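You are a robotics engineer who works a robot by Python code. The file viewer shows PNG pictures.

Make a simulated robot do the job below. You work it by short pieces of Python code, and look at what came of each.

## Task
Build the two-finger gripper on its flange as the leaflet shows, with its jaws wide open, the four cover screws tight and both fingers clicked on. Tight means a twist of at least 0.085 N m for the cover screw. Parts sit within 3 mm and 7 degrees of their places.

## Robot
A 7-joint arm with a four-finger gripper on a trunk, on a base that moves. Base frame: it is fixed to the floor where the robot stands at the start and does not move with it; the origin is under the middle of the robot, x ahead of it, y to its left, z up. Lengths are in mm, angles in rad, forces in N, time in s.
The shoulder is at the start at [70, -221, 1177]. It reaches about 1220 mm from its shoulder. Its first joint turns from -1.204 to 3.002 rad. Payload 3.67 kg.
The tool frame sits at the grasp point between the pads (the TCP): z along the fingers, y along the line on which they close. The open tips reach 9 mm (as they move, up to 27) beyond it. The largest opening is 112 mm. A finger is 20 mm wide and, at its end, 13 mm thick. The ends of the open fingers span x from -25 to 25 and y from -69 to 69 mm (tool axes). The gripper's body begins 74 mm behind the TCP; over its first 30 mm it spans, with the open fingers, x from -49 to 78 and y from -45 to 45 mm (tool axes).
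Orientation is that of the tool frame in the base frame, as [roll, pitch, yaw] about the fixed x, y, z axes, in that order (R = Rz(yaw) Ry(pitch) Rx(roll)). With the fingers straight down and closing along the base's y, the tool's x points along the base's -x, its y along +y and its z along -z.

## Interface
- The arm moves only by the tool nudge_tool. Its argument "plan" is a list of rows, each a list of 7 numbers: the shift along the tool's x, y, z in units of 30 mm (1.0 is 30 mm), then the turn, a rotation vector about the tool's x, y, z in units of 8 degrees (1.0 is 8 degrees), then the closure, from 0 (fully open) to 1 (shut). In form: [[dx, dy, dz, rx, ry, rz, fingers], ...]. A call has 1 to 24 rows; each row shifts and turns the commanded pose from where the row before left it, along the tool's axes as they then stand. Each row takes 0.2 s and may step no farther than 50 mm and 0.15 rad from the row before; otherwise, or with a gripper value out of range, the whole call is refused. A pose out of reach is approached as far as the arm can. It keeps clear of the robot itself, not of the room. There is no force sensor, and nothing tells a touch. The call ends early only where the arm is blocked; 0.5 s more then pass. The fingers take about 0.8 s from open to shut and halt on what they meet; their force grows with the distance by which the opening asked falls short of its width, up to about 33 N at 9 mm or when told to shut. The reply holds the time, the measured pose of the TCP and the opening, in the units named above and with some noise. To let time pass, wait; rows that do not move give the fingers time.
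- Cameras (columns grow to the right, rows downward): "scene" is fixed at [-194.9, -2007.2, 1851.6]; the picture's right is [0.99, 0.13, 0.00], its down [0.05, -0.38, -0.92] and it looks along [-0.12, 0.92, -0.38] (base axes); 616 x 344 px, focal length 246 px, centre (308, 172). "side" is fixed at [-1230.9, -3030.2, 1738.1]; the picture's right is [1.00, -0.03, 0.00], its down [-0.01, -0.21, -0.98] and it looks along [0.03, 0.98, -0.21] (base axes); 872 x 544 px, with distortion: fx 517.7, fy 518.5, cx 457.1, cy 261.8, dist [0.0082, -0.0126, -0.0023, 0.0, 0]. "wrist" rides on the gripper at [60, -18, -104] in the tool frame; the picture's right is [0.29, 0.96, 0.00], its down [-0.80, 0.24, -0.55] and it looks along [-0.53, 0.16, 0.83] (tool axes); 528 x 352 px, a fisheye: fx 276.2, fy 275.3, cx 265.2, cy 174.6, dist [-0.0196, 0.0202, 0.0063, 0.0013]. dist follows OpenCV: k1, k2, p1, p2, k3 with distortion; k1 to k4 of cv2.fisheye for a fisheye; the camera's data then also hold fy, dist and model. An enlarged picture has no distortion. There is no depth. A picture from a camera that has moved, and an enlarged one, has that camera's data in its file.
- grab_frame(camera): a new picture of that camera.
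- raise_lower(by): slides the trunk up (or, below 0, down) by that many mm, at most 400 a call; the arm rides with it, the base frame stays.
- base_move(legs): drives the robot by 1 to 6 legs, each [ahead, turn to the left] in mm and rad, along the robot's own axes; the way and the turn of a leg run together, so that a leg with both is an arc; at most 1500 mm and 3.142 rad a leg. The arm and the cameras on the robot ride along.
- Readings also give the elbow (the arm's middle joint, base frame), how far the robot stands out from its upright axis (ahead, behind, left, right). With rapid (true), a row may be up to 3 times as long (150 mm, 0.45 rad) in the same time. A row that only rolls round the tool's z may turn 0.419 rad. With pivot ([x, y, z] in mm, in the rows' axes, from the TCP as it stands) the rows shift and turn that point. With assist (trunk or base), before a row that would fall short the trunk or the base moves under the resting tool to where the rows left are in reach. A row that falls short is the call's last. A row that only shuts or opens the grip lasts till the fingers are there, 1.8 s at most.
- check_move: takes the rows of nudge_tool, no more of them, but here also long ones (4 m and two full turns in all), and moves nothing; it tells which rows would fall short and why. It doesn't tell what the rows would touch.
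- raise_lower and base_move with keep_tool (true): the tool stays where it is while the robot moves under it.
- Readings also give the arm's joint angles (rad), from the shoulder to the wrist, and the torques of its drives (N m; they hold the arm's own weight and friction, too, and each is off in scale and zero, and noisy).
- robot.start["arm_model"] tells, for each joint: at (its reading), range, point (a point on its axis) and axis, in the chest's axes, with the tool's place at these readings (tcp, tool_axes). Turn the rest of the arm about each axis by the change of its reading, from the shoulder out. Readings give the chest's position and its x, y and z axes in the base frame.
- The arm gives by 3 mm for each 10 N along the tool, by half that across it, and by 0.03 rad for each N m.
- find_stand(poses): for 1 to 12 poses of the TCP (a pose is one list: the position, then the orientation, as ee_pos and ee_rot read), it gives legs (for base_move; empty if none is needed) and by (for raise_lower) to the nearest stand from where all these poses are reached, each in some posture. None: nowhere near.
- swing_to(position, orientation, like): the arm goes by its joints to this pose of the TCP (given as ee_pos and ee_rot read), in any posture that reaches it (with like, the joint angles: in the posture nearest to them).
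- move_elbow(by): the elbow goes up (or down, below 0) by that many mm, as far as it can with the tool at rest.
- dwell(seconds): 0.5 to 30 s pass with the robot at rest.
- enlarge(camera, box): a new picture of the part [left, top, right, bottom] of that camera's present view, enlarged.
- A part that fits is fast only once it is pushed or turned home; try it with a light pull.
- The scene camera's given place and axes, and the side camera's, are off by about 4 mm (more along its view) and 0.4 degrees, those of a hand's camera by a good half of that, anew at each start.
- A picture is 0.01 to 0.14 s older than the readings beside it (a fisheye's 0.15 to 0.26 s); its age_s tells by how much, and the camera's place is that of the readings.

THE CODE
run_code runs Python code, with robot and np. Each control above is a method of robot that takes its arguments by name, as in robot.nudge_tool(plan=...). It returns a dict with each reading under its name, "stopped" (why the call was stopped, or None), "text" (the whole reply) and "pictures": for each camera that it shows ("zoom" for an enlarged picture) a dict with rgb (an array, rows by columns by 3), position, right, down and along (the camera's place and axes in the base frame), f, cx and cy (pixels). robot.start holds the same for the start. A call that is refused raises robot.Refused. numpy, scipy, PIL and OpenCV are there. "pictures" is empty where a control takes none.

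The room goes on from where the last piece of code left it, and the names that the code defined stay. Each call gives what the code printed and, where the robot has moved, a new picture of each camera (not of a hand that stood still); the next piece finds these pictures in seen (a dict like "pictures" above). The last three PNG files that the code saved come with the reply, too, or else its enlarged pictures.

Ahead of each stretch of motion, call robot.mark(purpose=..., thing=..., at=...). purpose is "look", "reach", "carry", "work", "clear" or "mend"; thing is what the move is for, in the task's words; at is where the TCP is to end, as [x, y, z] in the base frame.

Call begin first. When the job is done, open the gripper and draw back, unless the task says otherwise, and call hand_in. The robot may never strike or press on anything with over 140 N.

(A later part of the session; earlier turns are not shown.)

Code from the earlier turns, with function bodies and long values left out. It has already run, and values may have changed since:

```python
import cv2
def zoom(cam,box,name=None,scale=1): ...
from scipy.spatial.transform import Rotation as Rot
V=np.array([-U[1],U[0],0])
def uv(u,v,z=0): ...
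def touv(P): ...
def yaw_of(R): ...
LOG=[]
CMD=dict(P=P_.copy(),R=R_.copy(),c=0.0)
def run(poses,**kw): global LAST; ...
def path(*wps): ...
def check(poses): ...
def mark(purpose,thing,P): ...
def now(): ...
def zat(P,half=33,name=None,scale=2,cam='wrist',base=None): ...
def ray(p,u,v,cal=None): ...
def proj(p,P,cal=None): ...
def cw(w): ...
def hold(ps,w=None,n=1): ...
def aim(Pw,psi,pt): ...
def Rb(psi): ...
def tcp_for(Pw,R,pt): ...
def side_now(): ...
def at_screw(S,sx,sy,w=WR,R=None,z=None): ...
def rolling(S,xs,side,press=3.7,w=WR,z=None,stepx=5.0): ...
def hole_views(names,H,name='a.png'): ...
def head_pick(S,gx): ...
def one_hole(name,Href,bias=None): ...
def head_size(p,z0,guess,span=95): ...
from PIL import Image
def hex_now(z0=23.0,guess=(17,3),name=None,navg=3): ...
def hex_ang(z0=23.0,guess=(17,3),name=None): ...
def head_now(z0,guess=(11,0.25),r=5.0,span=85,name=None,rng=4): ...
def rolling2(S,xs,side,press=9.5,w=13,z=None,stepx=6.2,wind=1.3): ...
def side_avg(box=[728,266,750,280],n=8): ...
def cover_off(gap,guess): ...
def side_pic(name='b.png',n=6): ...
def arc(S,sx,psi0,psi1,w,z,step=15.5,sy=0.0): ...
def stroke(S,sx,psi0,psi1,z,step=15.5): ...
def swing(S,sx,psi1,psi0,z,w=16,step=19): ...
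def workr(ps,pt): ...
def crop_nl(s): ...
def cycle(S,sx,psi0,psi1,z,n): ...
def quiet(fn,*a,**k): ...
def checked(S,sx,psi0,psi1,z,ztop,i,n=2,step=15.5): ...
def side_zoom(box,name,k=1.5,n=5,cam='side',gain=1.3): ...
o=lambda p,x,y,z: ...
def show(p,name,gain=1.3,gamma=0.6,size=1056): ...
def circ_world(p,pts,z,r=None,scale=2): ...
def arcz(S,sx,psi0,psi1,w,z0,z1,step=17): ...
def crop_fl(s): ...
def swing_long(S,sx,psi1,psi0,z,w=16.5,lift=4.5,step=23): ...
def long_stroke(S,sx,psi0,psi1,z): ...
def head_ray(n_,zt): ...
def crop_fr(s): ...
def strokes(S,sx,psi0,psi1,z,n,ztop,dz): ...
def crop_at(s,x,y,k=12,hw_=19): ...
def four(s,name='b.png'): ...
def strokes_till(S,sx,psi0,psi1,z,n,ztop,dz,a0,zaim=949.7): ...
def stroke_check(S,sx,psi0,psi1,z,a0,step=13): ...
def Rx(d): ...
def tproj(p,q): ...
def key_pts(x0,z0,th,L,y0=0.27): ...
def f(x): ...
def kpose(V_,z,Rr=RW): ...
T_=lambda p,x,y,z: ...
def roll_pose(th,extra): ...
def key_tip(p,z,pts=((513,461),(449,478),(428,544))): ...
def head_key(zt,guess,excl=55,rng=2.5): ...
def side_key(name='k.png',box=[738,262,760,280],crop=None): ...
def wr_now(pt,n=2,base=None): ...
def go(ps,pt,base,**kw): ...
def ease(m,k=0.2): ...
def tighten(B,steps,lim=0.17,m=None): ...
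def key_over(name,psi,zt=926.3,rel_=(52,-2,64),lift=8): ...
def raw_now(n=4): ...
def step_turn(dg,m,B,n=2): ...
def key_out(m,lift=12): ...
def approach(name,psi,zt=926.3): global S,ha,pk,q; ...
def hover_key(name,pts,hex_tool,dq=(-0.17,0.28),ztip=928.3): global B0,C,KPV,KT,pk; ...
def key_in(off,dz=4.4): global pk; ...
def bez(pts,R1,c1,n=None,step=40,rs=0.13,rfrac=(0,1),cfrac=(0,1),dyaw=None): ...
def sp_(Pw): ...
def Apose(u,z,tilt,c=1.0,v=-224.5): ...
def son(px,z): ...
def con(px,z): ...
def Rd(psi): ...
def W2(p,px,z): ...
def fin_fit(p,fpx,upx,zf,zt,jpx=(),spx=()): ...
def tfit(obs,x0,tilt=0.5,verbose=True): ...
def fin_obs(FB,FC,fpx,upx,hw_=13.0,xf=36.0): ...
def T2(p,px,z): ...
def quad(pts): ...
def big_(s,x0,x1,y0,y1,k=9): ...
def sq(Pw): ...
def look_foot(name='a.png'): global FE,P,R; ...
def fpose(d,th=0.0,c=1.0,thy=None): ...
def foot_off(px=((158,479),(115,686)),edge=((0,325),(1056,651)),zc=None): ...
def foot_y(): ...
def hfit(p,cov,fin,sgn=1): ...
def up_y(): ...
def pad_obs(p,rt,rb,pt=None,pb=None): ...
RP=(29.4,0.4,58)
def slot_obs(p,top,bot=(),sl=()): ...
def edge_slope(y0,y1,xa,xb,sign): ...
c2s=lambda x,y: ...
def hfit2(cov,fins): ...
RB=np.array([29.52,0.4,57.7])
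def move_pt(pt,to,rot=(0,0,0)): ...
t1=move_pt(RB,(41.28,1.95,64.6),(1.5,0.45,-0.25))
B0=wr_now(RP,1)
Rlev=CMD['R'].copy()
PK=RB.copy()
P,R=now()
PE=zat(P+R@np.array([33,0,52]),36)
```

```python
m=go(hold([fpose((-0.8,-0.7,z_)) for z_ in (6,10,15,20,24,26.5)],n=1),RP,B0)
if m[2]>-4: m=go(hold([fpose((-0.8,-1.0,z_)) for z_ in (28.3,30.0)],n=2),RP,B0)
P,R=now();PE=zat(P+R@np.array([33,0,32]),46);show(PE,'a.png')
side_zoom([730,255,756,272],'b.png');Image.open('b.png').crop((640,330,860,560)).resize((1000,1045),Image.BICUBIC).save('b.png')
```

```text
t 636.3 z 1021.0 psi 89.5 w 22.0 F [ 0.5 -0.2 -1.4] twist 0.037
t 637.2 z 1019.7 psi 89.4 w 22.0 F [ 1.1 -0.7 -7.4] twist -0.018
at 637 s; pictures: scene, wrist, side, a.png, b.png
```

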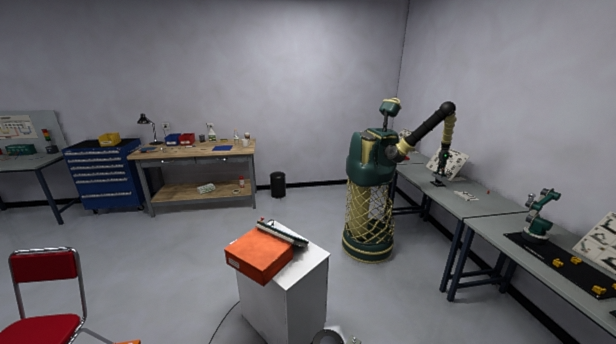

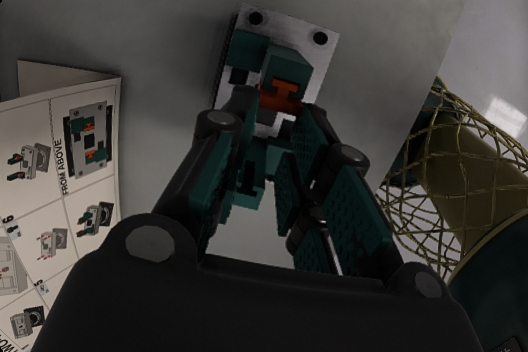

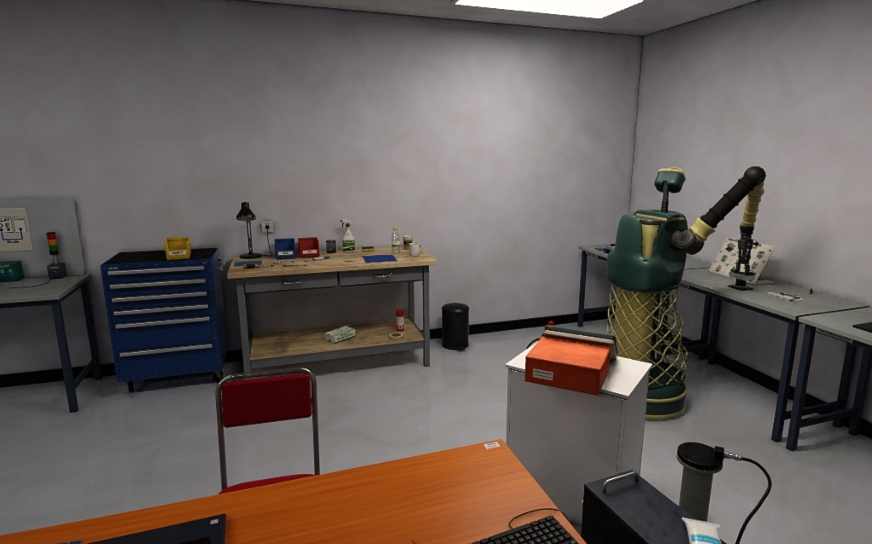

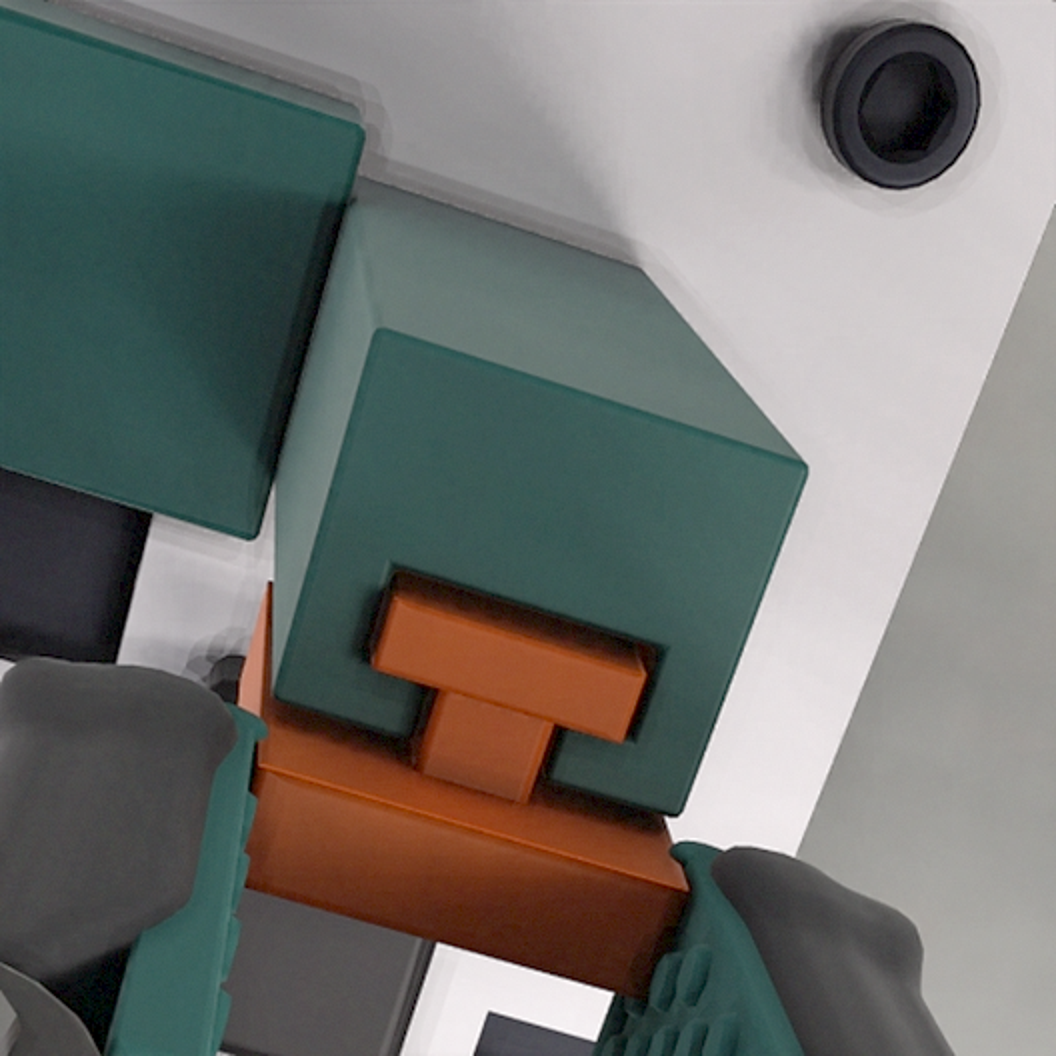

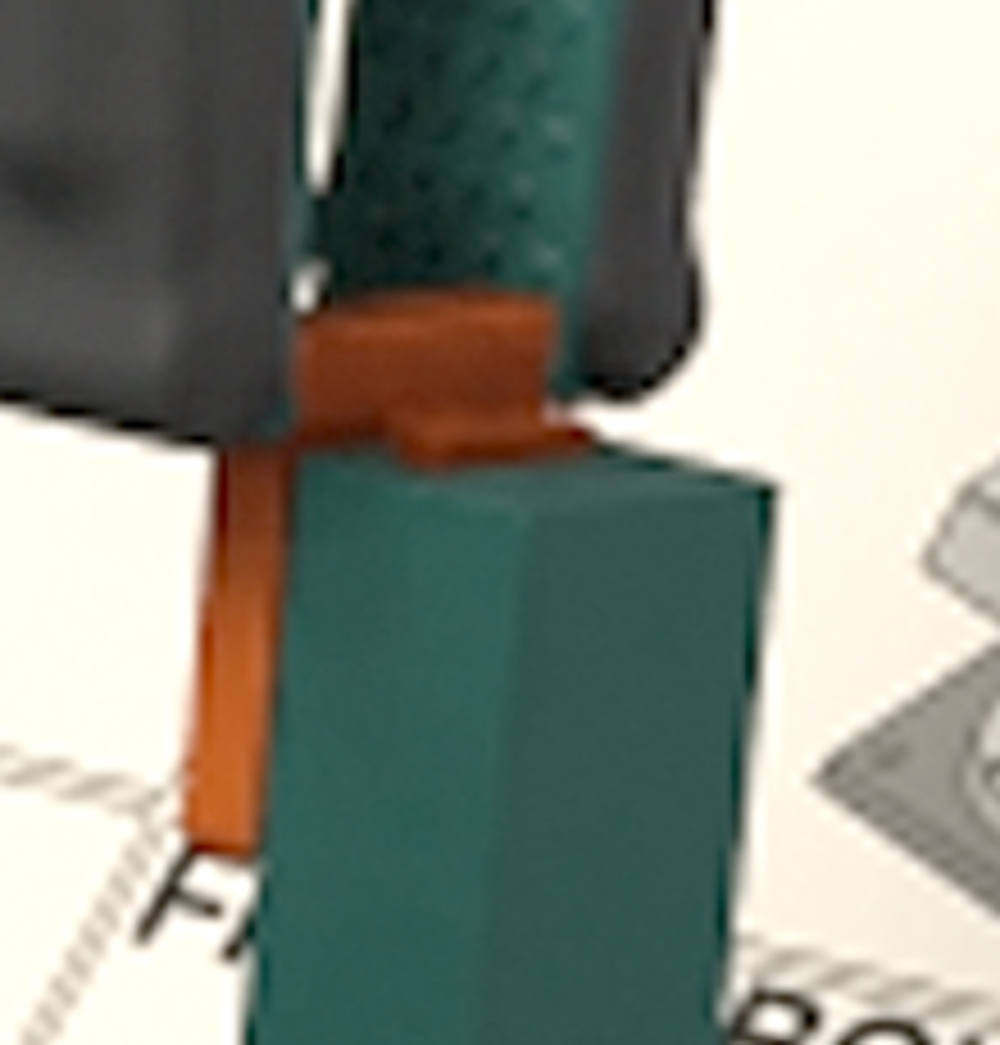

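```python
p0_=fpose((-0.6,-1.2,27.8))
mark('clear','first pad',fpose((-3,-1.2,5))[0])
ps=[p0_,fpose((-0.6,-1.2,27.8),c=cw(30)),fpose((-1.5,-1.2,24),c=cw(32)),fpose((-3,-1.2,14),c=cw(34)),fpose((-4,-1.2,4),c=cw(34))]
quiet(run,hold(ps,n=2))
P,R=now();PE=zat(uv(863,56,990),36);show(PE,'a.png')
side_zoom([730,255,756,272],'b.png');Image.open('b.png').crop((640,330,860,560)).resize((1000,1045),Image.BICUBIC).save('b.png')
show(zoom('wrist',[15,120,75,180]),'c.png')
```

```text
t 639.0 cam-tcp [ 863.06   87.41 1042.57] yaw 107.40 err [-0.71  1.53 -0.28] rot err(deg) [ 0.31  0.2  -0.35] ee-cam [1.04 1.62 1.03] w 34.1 stopped None
at 639 s; pictures: scene, wrist, side, a.png, b.png, c.png
```

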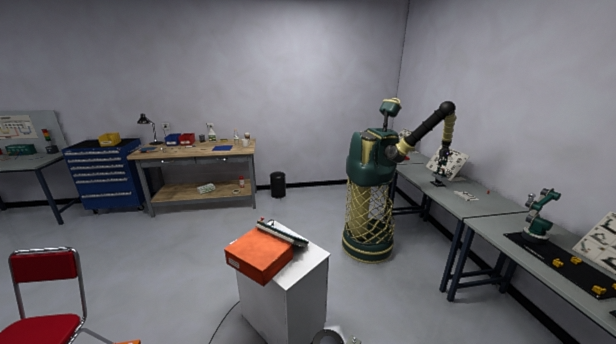

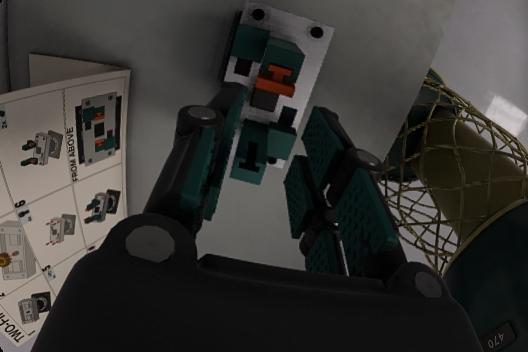

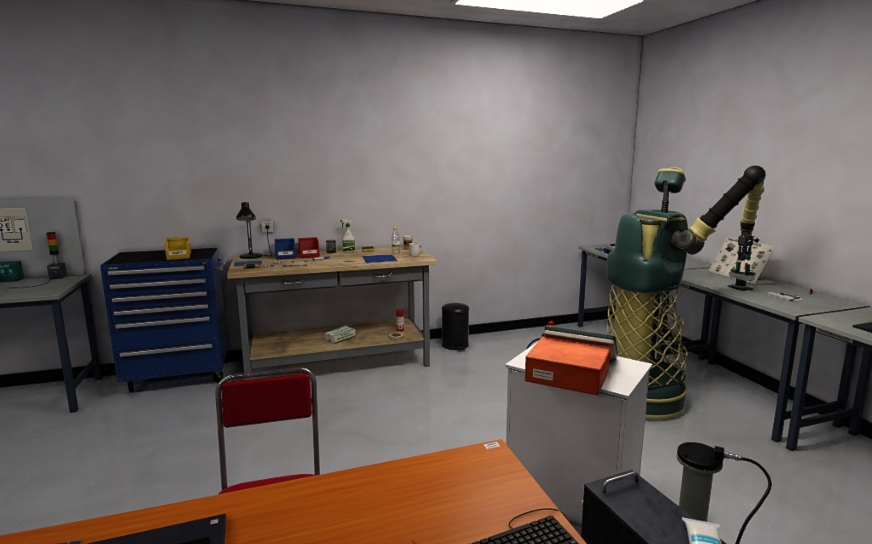

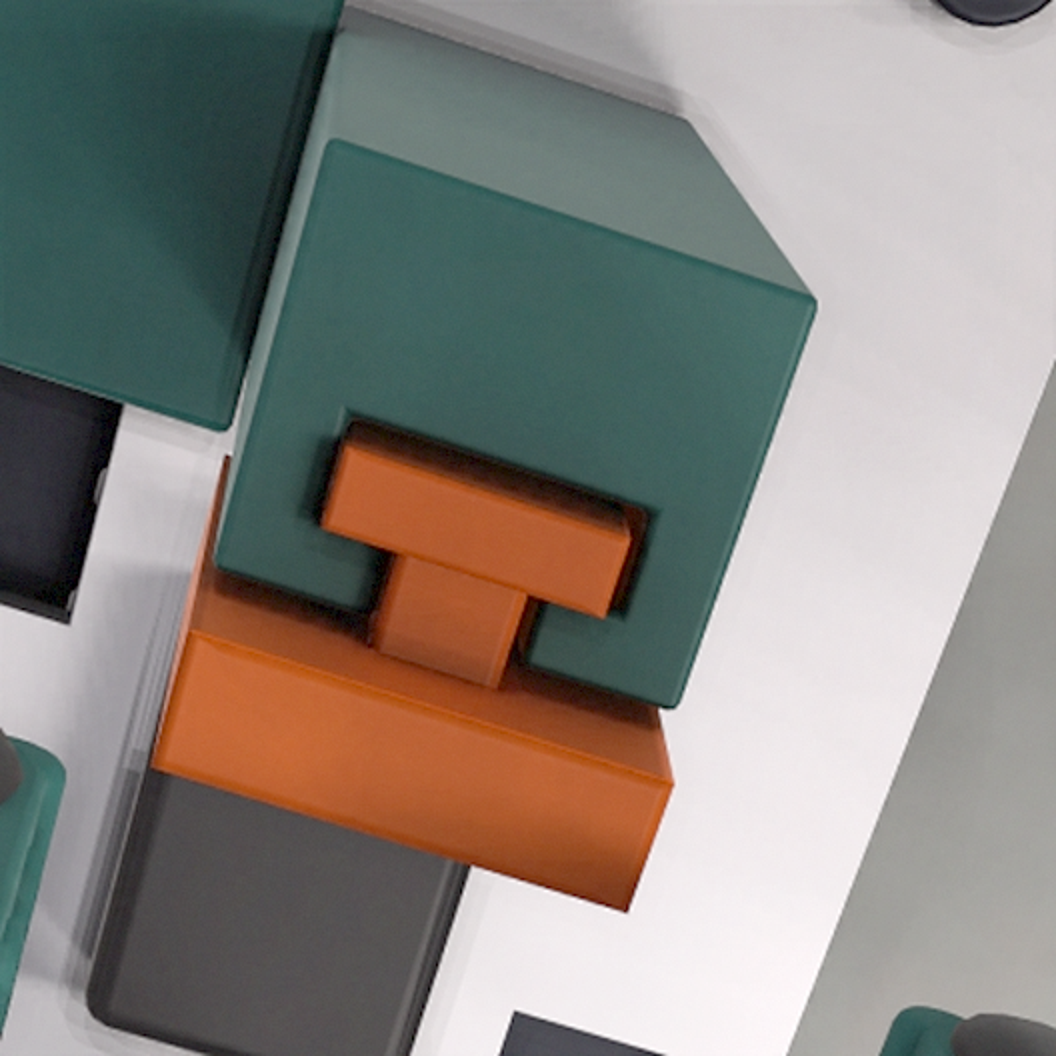

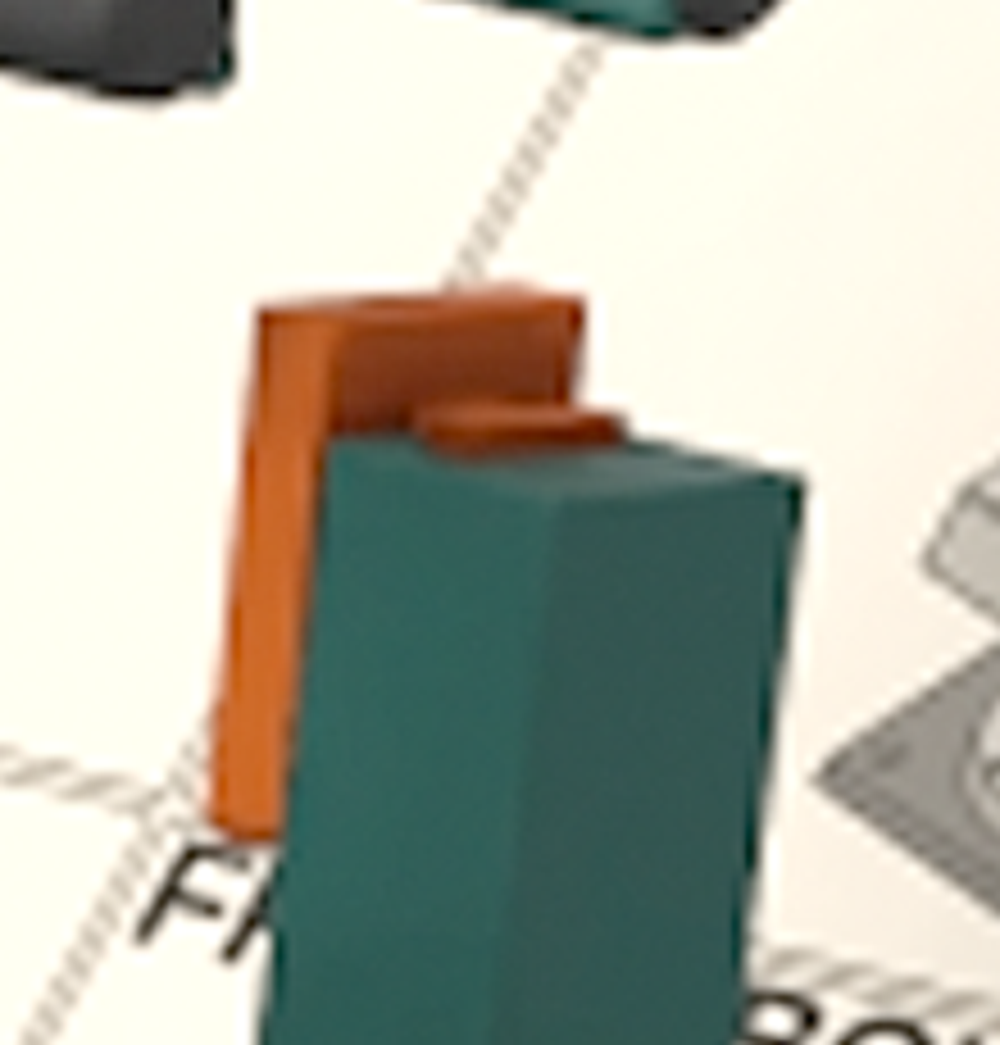

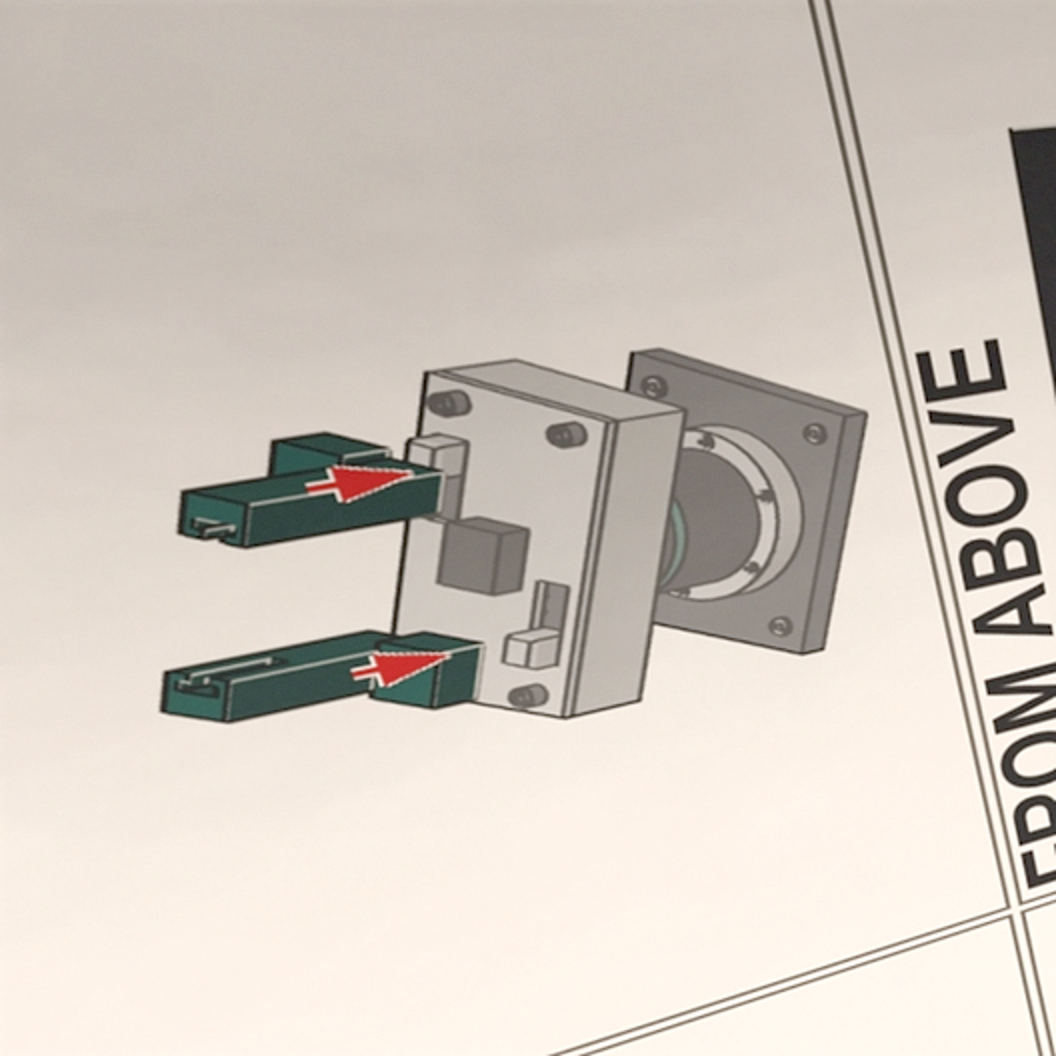

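```python
zs=[zoom('wrist',[80,188,120,228]) for _ in range(6)];LZ=zs[0];lm=np.mean([z['rgb'].astype(float) for z in zs],0)
# rectify onto the leaflet's plane
O=uv(1038,300,817.3);up_=uv(112,0,262.7);up_/=np.linalg.norm(up_);nrm=np.cross(-V,up_)
o,d=ray(LZ,264,264);Cc=o+d*((O-o)@nrm)/(d@nrm)
g=np.arange(-45,45,0.075);GX,GY=np.meshgrid(g,g);pts=Cc+GX[...,None]*(-V)-GY[...,None]*up_
q_=proj(LZ,pts.reshape(-1,3)).reshape(len(g),len(g),2).astype(np.float32)
im=cv2.remap(lm.astype(np.float32),q_[...,0]-.5,q_[...,1]-.5,cv2.INTER_CUBIC)
Image.fromarray(np.clip((np.clip(im,0,255)/255)**0.6*255*1.3,0,255).astype(np.uint8)).save('a.png')
side_zoom([730,255,756,272],'b.png',n=8);Image.open('b.png').crop((470,350,850,560)).resize((1520,840),Image.BICUBIC).save('b.png')
```

```text
at 639 s; pictures: a.png, b.png
```

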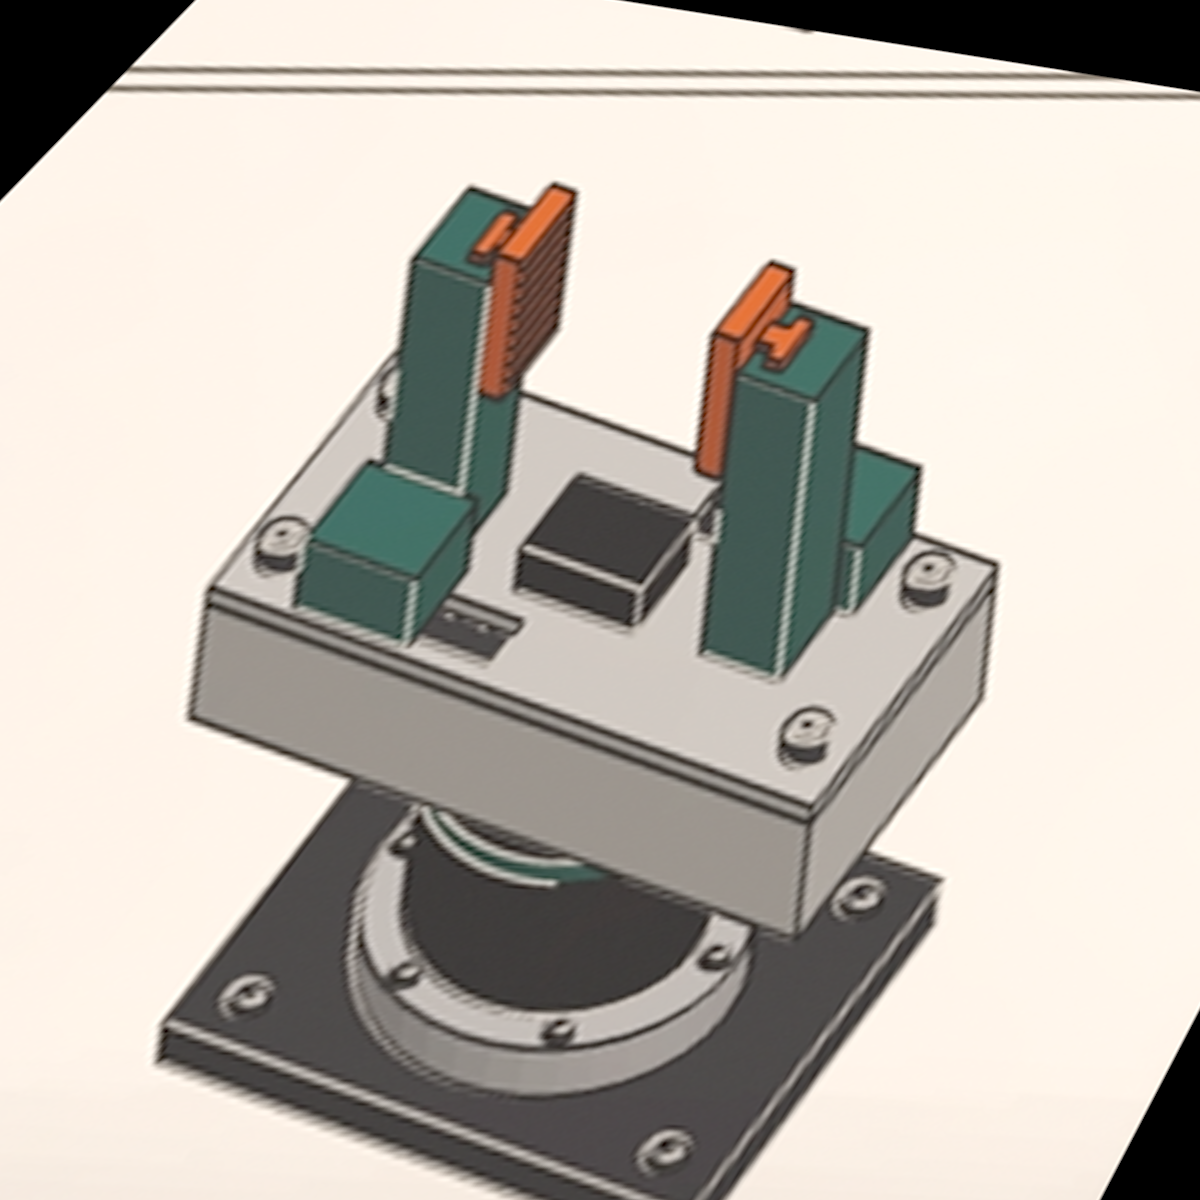

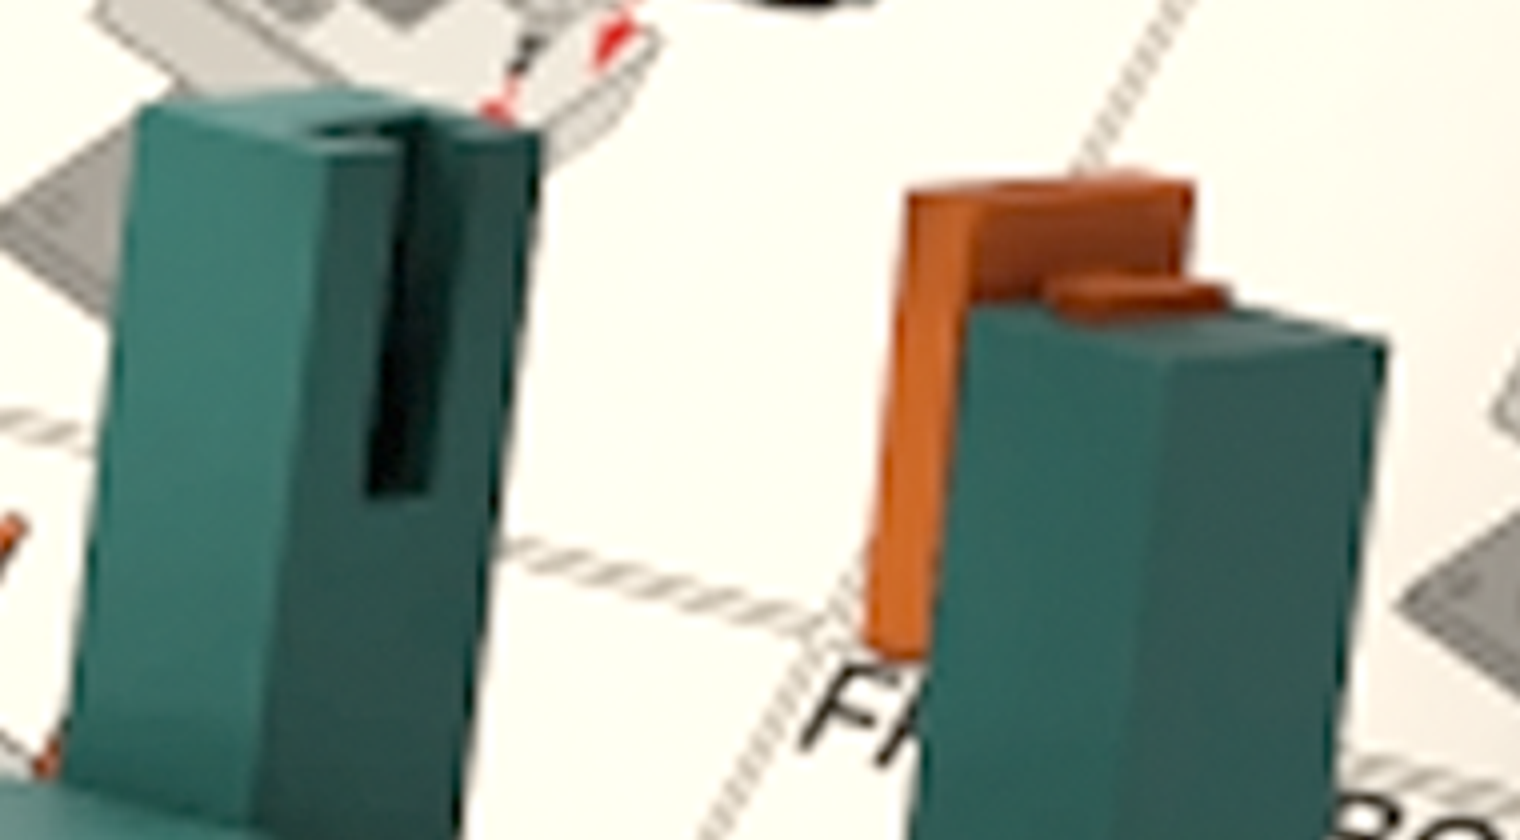

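```python
sz=side_zoom([776,280,806,299],'a.png');k=1.5
off=np.array([854,577])/k-proj(sz,uv(1003,-238.3,829.3))
for nm,px in (('plate near',(1088,512)),('plate near r',(1103,512)),('rail near',(1131,513)),('wall 1',(800,342)),('wall 2',(1300,462))): print(nm,son(px,817.3))
print(proj(seen['scene'],uv(1184,-170,830)))
sc2=side_zoom([462,182,494,200],'b.png',cam='scene',k=2)
```

```text
plate near [1172.32 -181.85  817.3 ]
plate near r [1176.44 -183.31  817.3 ]
rail near [1183.08 -186.82  817.3 ]
wall 1 [1274.48  -13.03  817.3 ]
wall 2 [1283.96 -163.46  817.3 ]
[489.16 191.66]
at 639 s; pictures: a.png, b.png
```

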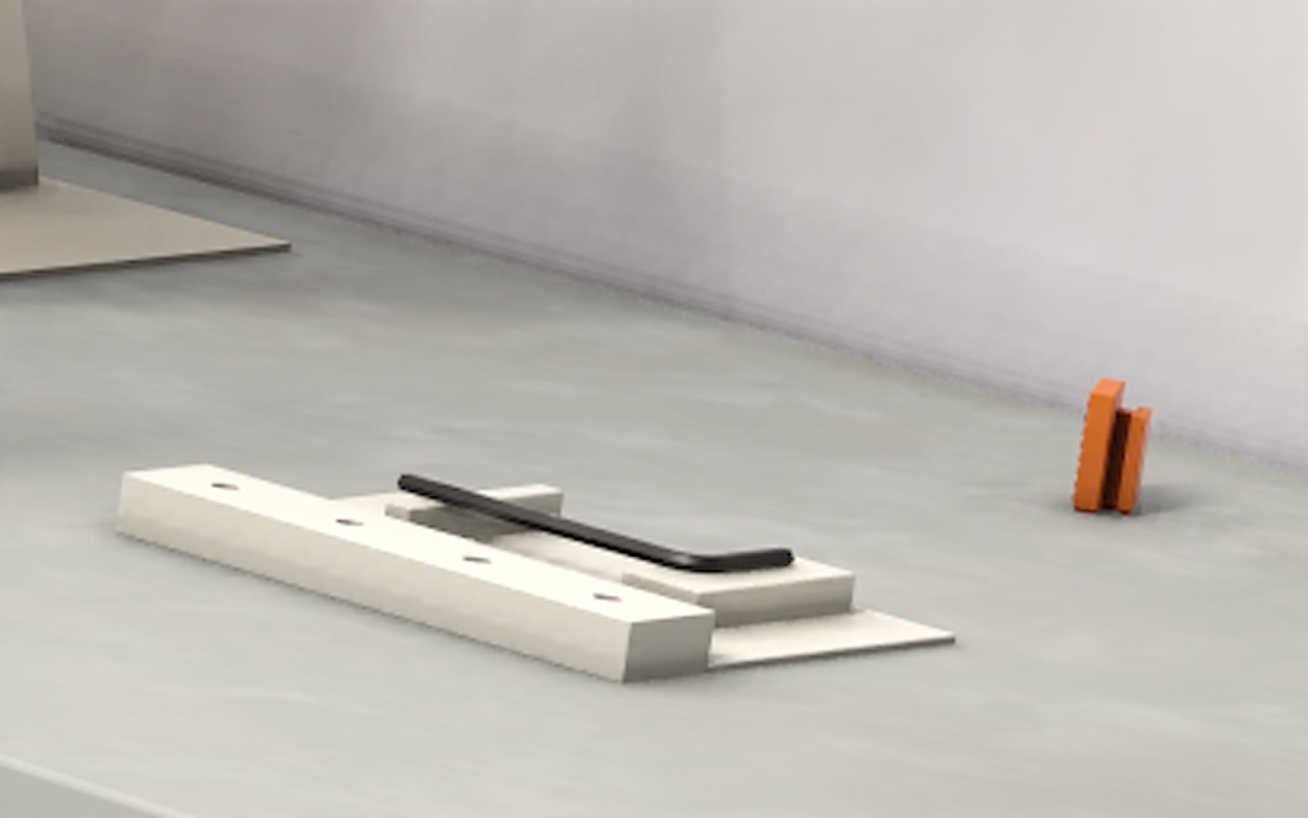

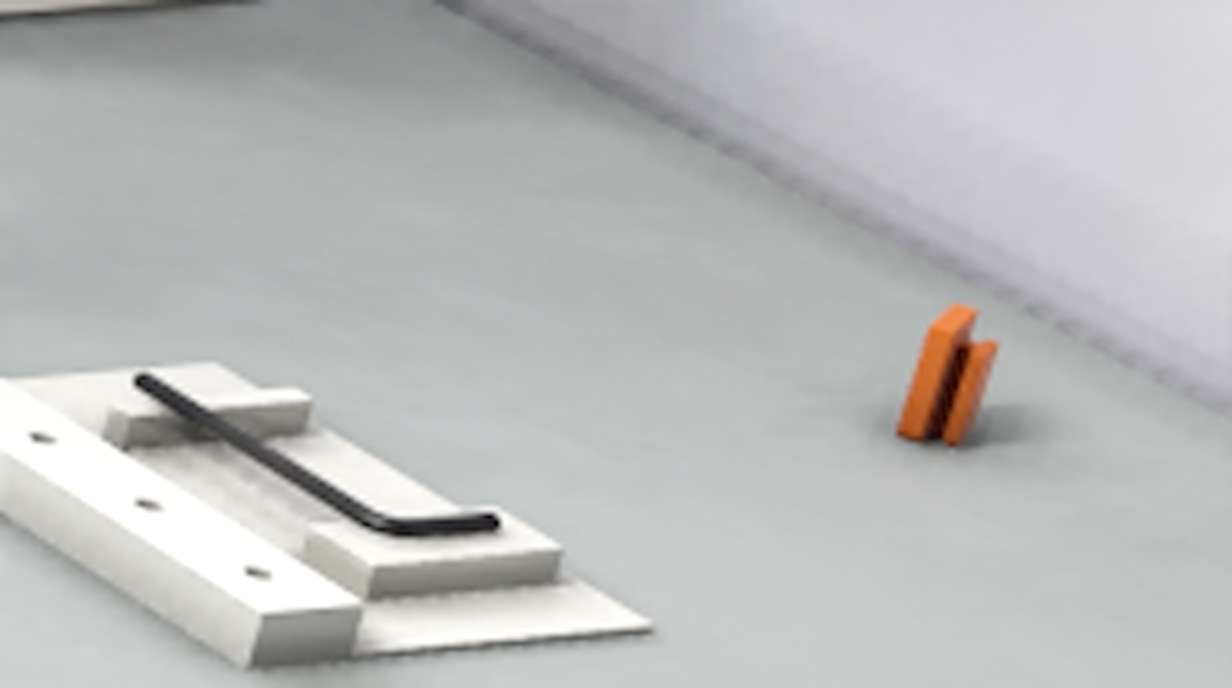

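```python
o2=np.array([562,551])/2-proj(sc2,uv(1003,-238.3,829.3))
for nm,px in (('plate near l',(897,434)),('plate near r',(920,441)),('rail near',(950,446)),('wall',(900,245))): print(nm,con(px,817.3))
Rf=Rb(-245);Ph=tcp_for(uv(1185,-184,845.3),Rf,(31,2,60))-uv(-0.7,2,0.5)
mark('reach','second pad',Ph)
ps=bez([uv(890,-10,1075),uv(1160,-150,1060),Ph],Rf,cw(36),step=42,rfrac=(0.05,0.85))
for P_,R_,c in ps: print(touv(P_),round(yaw_of(R_)-18))
check(ps+[(Ph-[0,0,32],Rf,0.7)]);Image.new('RGB',(8,8)).save('a.png')
```

```text
plate near l [1174.72 -175.59  817.3 ]
plate near r [1177.5  -180.49  817.3 ]
rail near [1183.28 -184.68  817.3 ]
wall [1279.85  -69.69  817.3 ]
[ 870.83   68.54 1048.02] 90
[ 892.97   37.27 1054.27] 92
[ 920.16    9.56 1056.64] 95
[ 949.72  -15.73 1056.05] 97
[ 980.57  -39.22 1052.8 ] 100
[1012.09  -61.27 1046.9 ] 103
[1043.81  -82.02 1038.09] 105
[1075.21 -101.47 1025.85] 108
[1105.55 -119.38 1009.38] 111
[1133.5  -135.2   987.49] 113
[1156.6  -147.78  958.96] 115
[1171.21 -155.44  923.91] 115
[1174.41 -157.06  904.8 ] 115
every row is in reach
at 639 s; pictures: scene, wrist, side, a.png
```

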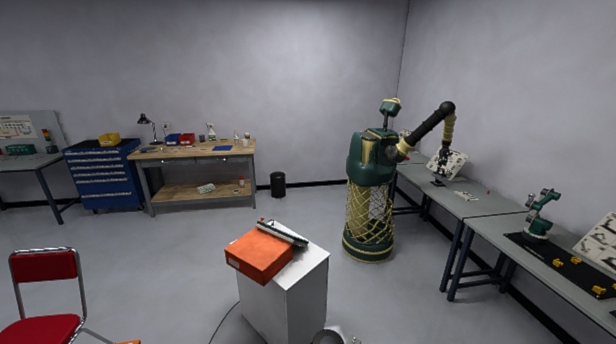

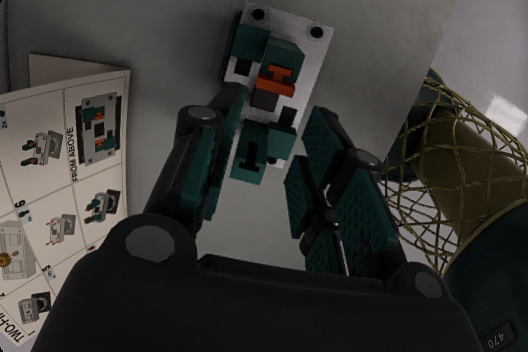

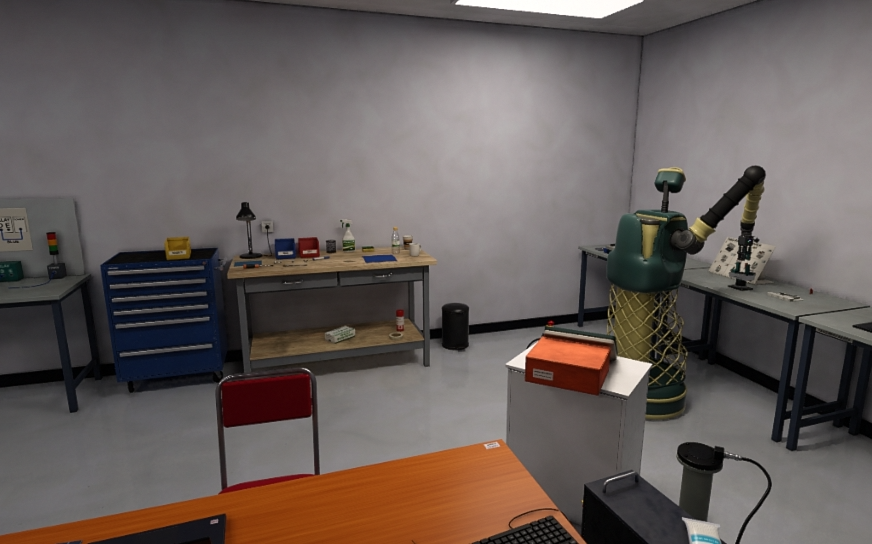

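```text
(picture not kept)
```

```python
quiet(run,hold(ps,n=2));print(LOG[-1]['q'])
P,R=now();PA=zat(uv(1183,-181,842),44);show(PA,'a.png')
```

```text
t 642.1 cam-tcp [1174.21 -154.03  904.75] yaw 132.91 err [-0.2   3.03 -0.05] rot err(deg) [-0.03 -0.03 -0.09] ee-cam [-1.79 -0.21  0.55] w 35.1 stopped None
[2.05 0.6  0.48 1.25 2.3  1.03 1.38]
at 642 s; pictures: scene, wrist, side, a.png
```

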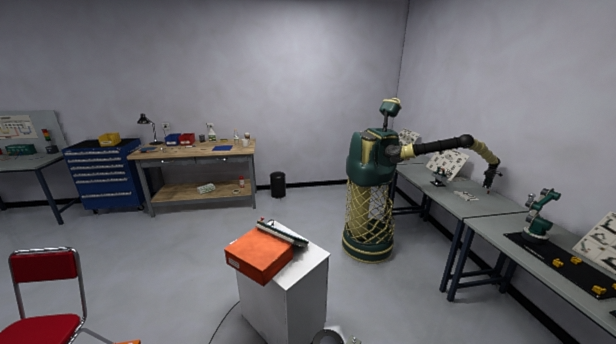

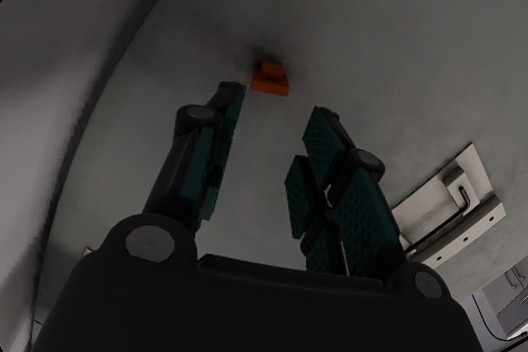

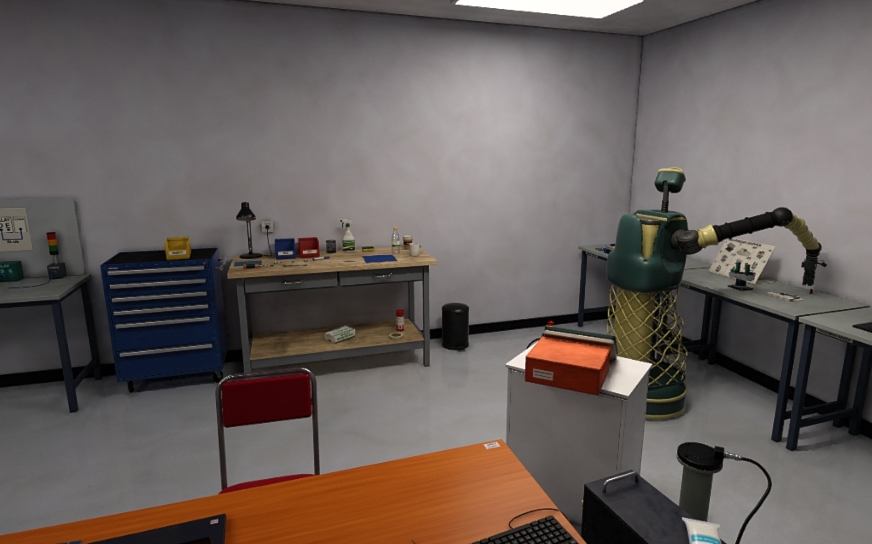

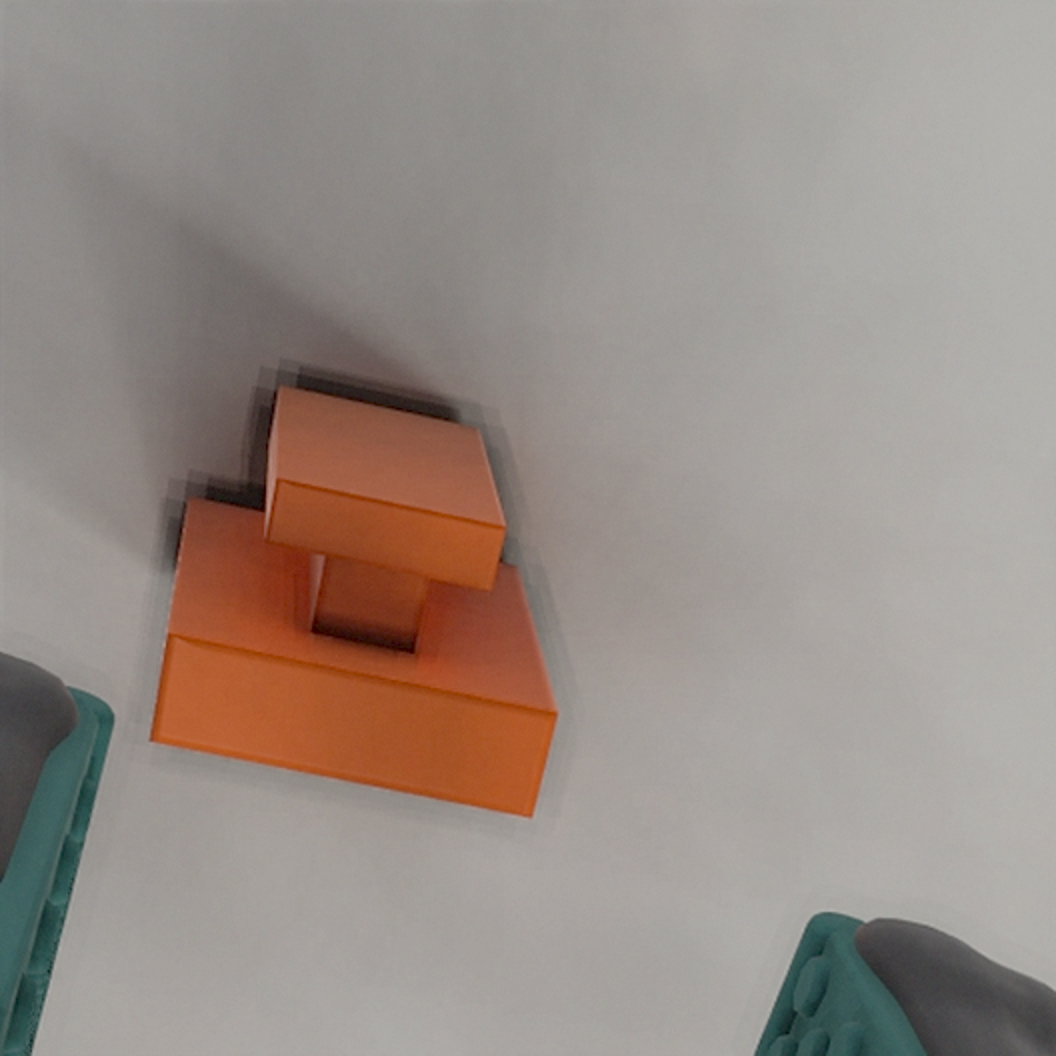

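```python
xh=tfit(pad_obs(PA,((277,479),(506,525),(493,591),(266,541)),((281,387),(480,430)),((168,633),(559,712),(533,818),(150,740)),(189,498)),(29,0,60),tilt=1)
Pm,Rm=now();print(touv(Pm+Rm@xh[:3]))
tg=aim(Pm+Rm@xh[:3],yaw_of(Rm)-xh[5],(29.4,0.35,30.6));print(touv(tg['P']))
mark('reach','second pad',tg['P'])
if abs(xh[2]-59.5)<3:
    ps=path(dict(P=tg['P']+[0,0,16],R=tg['R'],c=cw(34),step=8),dict(P=tg['P'],c=cw(29),step=6))
    quiet(run,hold(ps,n=2))
    P,R=now();PB=zat(P+R@np.array([27,0,36]),42);show(PB,'a.png')
    side_zoom([796,280,826,299],'b.png')
```

```text
origin [29.43 -4.79 58.1 ] rot [-0.06 -0.01 -4.76] res [0.11 0.04 0.1  0.05 0.08 0.09 0.08 0.08 0.04 0.09 0.08]
[1190.98 -178.74  846.68]
[1176.92 -156.03  877.3 ]
t 644.2 cam-tcp [1174.08 -154.81  877.46] yaw 137.33 err [-2.83  1.22  0.16] rot err(deg) [ 0.26  0.34 -0.42] ee-cam [ 0.81 -1.19  0.64] w 28.8 stopped None
at 644 s; pictures: scene, wrist, side, a.png, b.png
```

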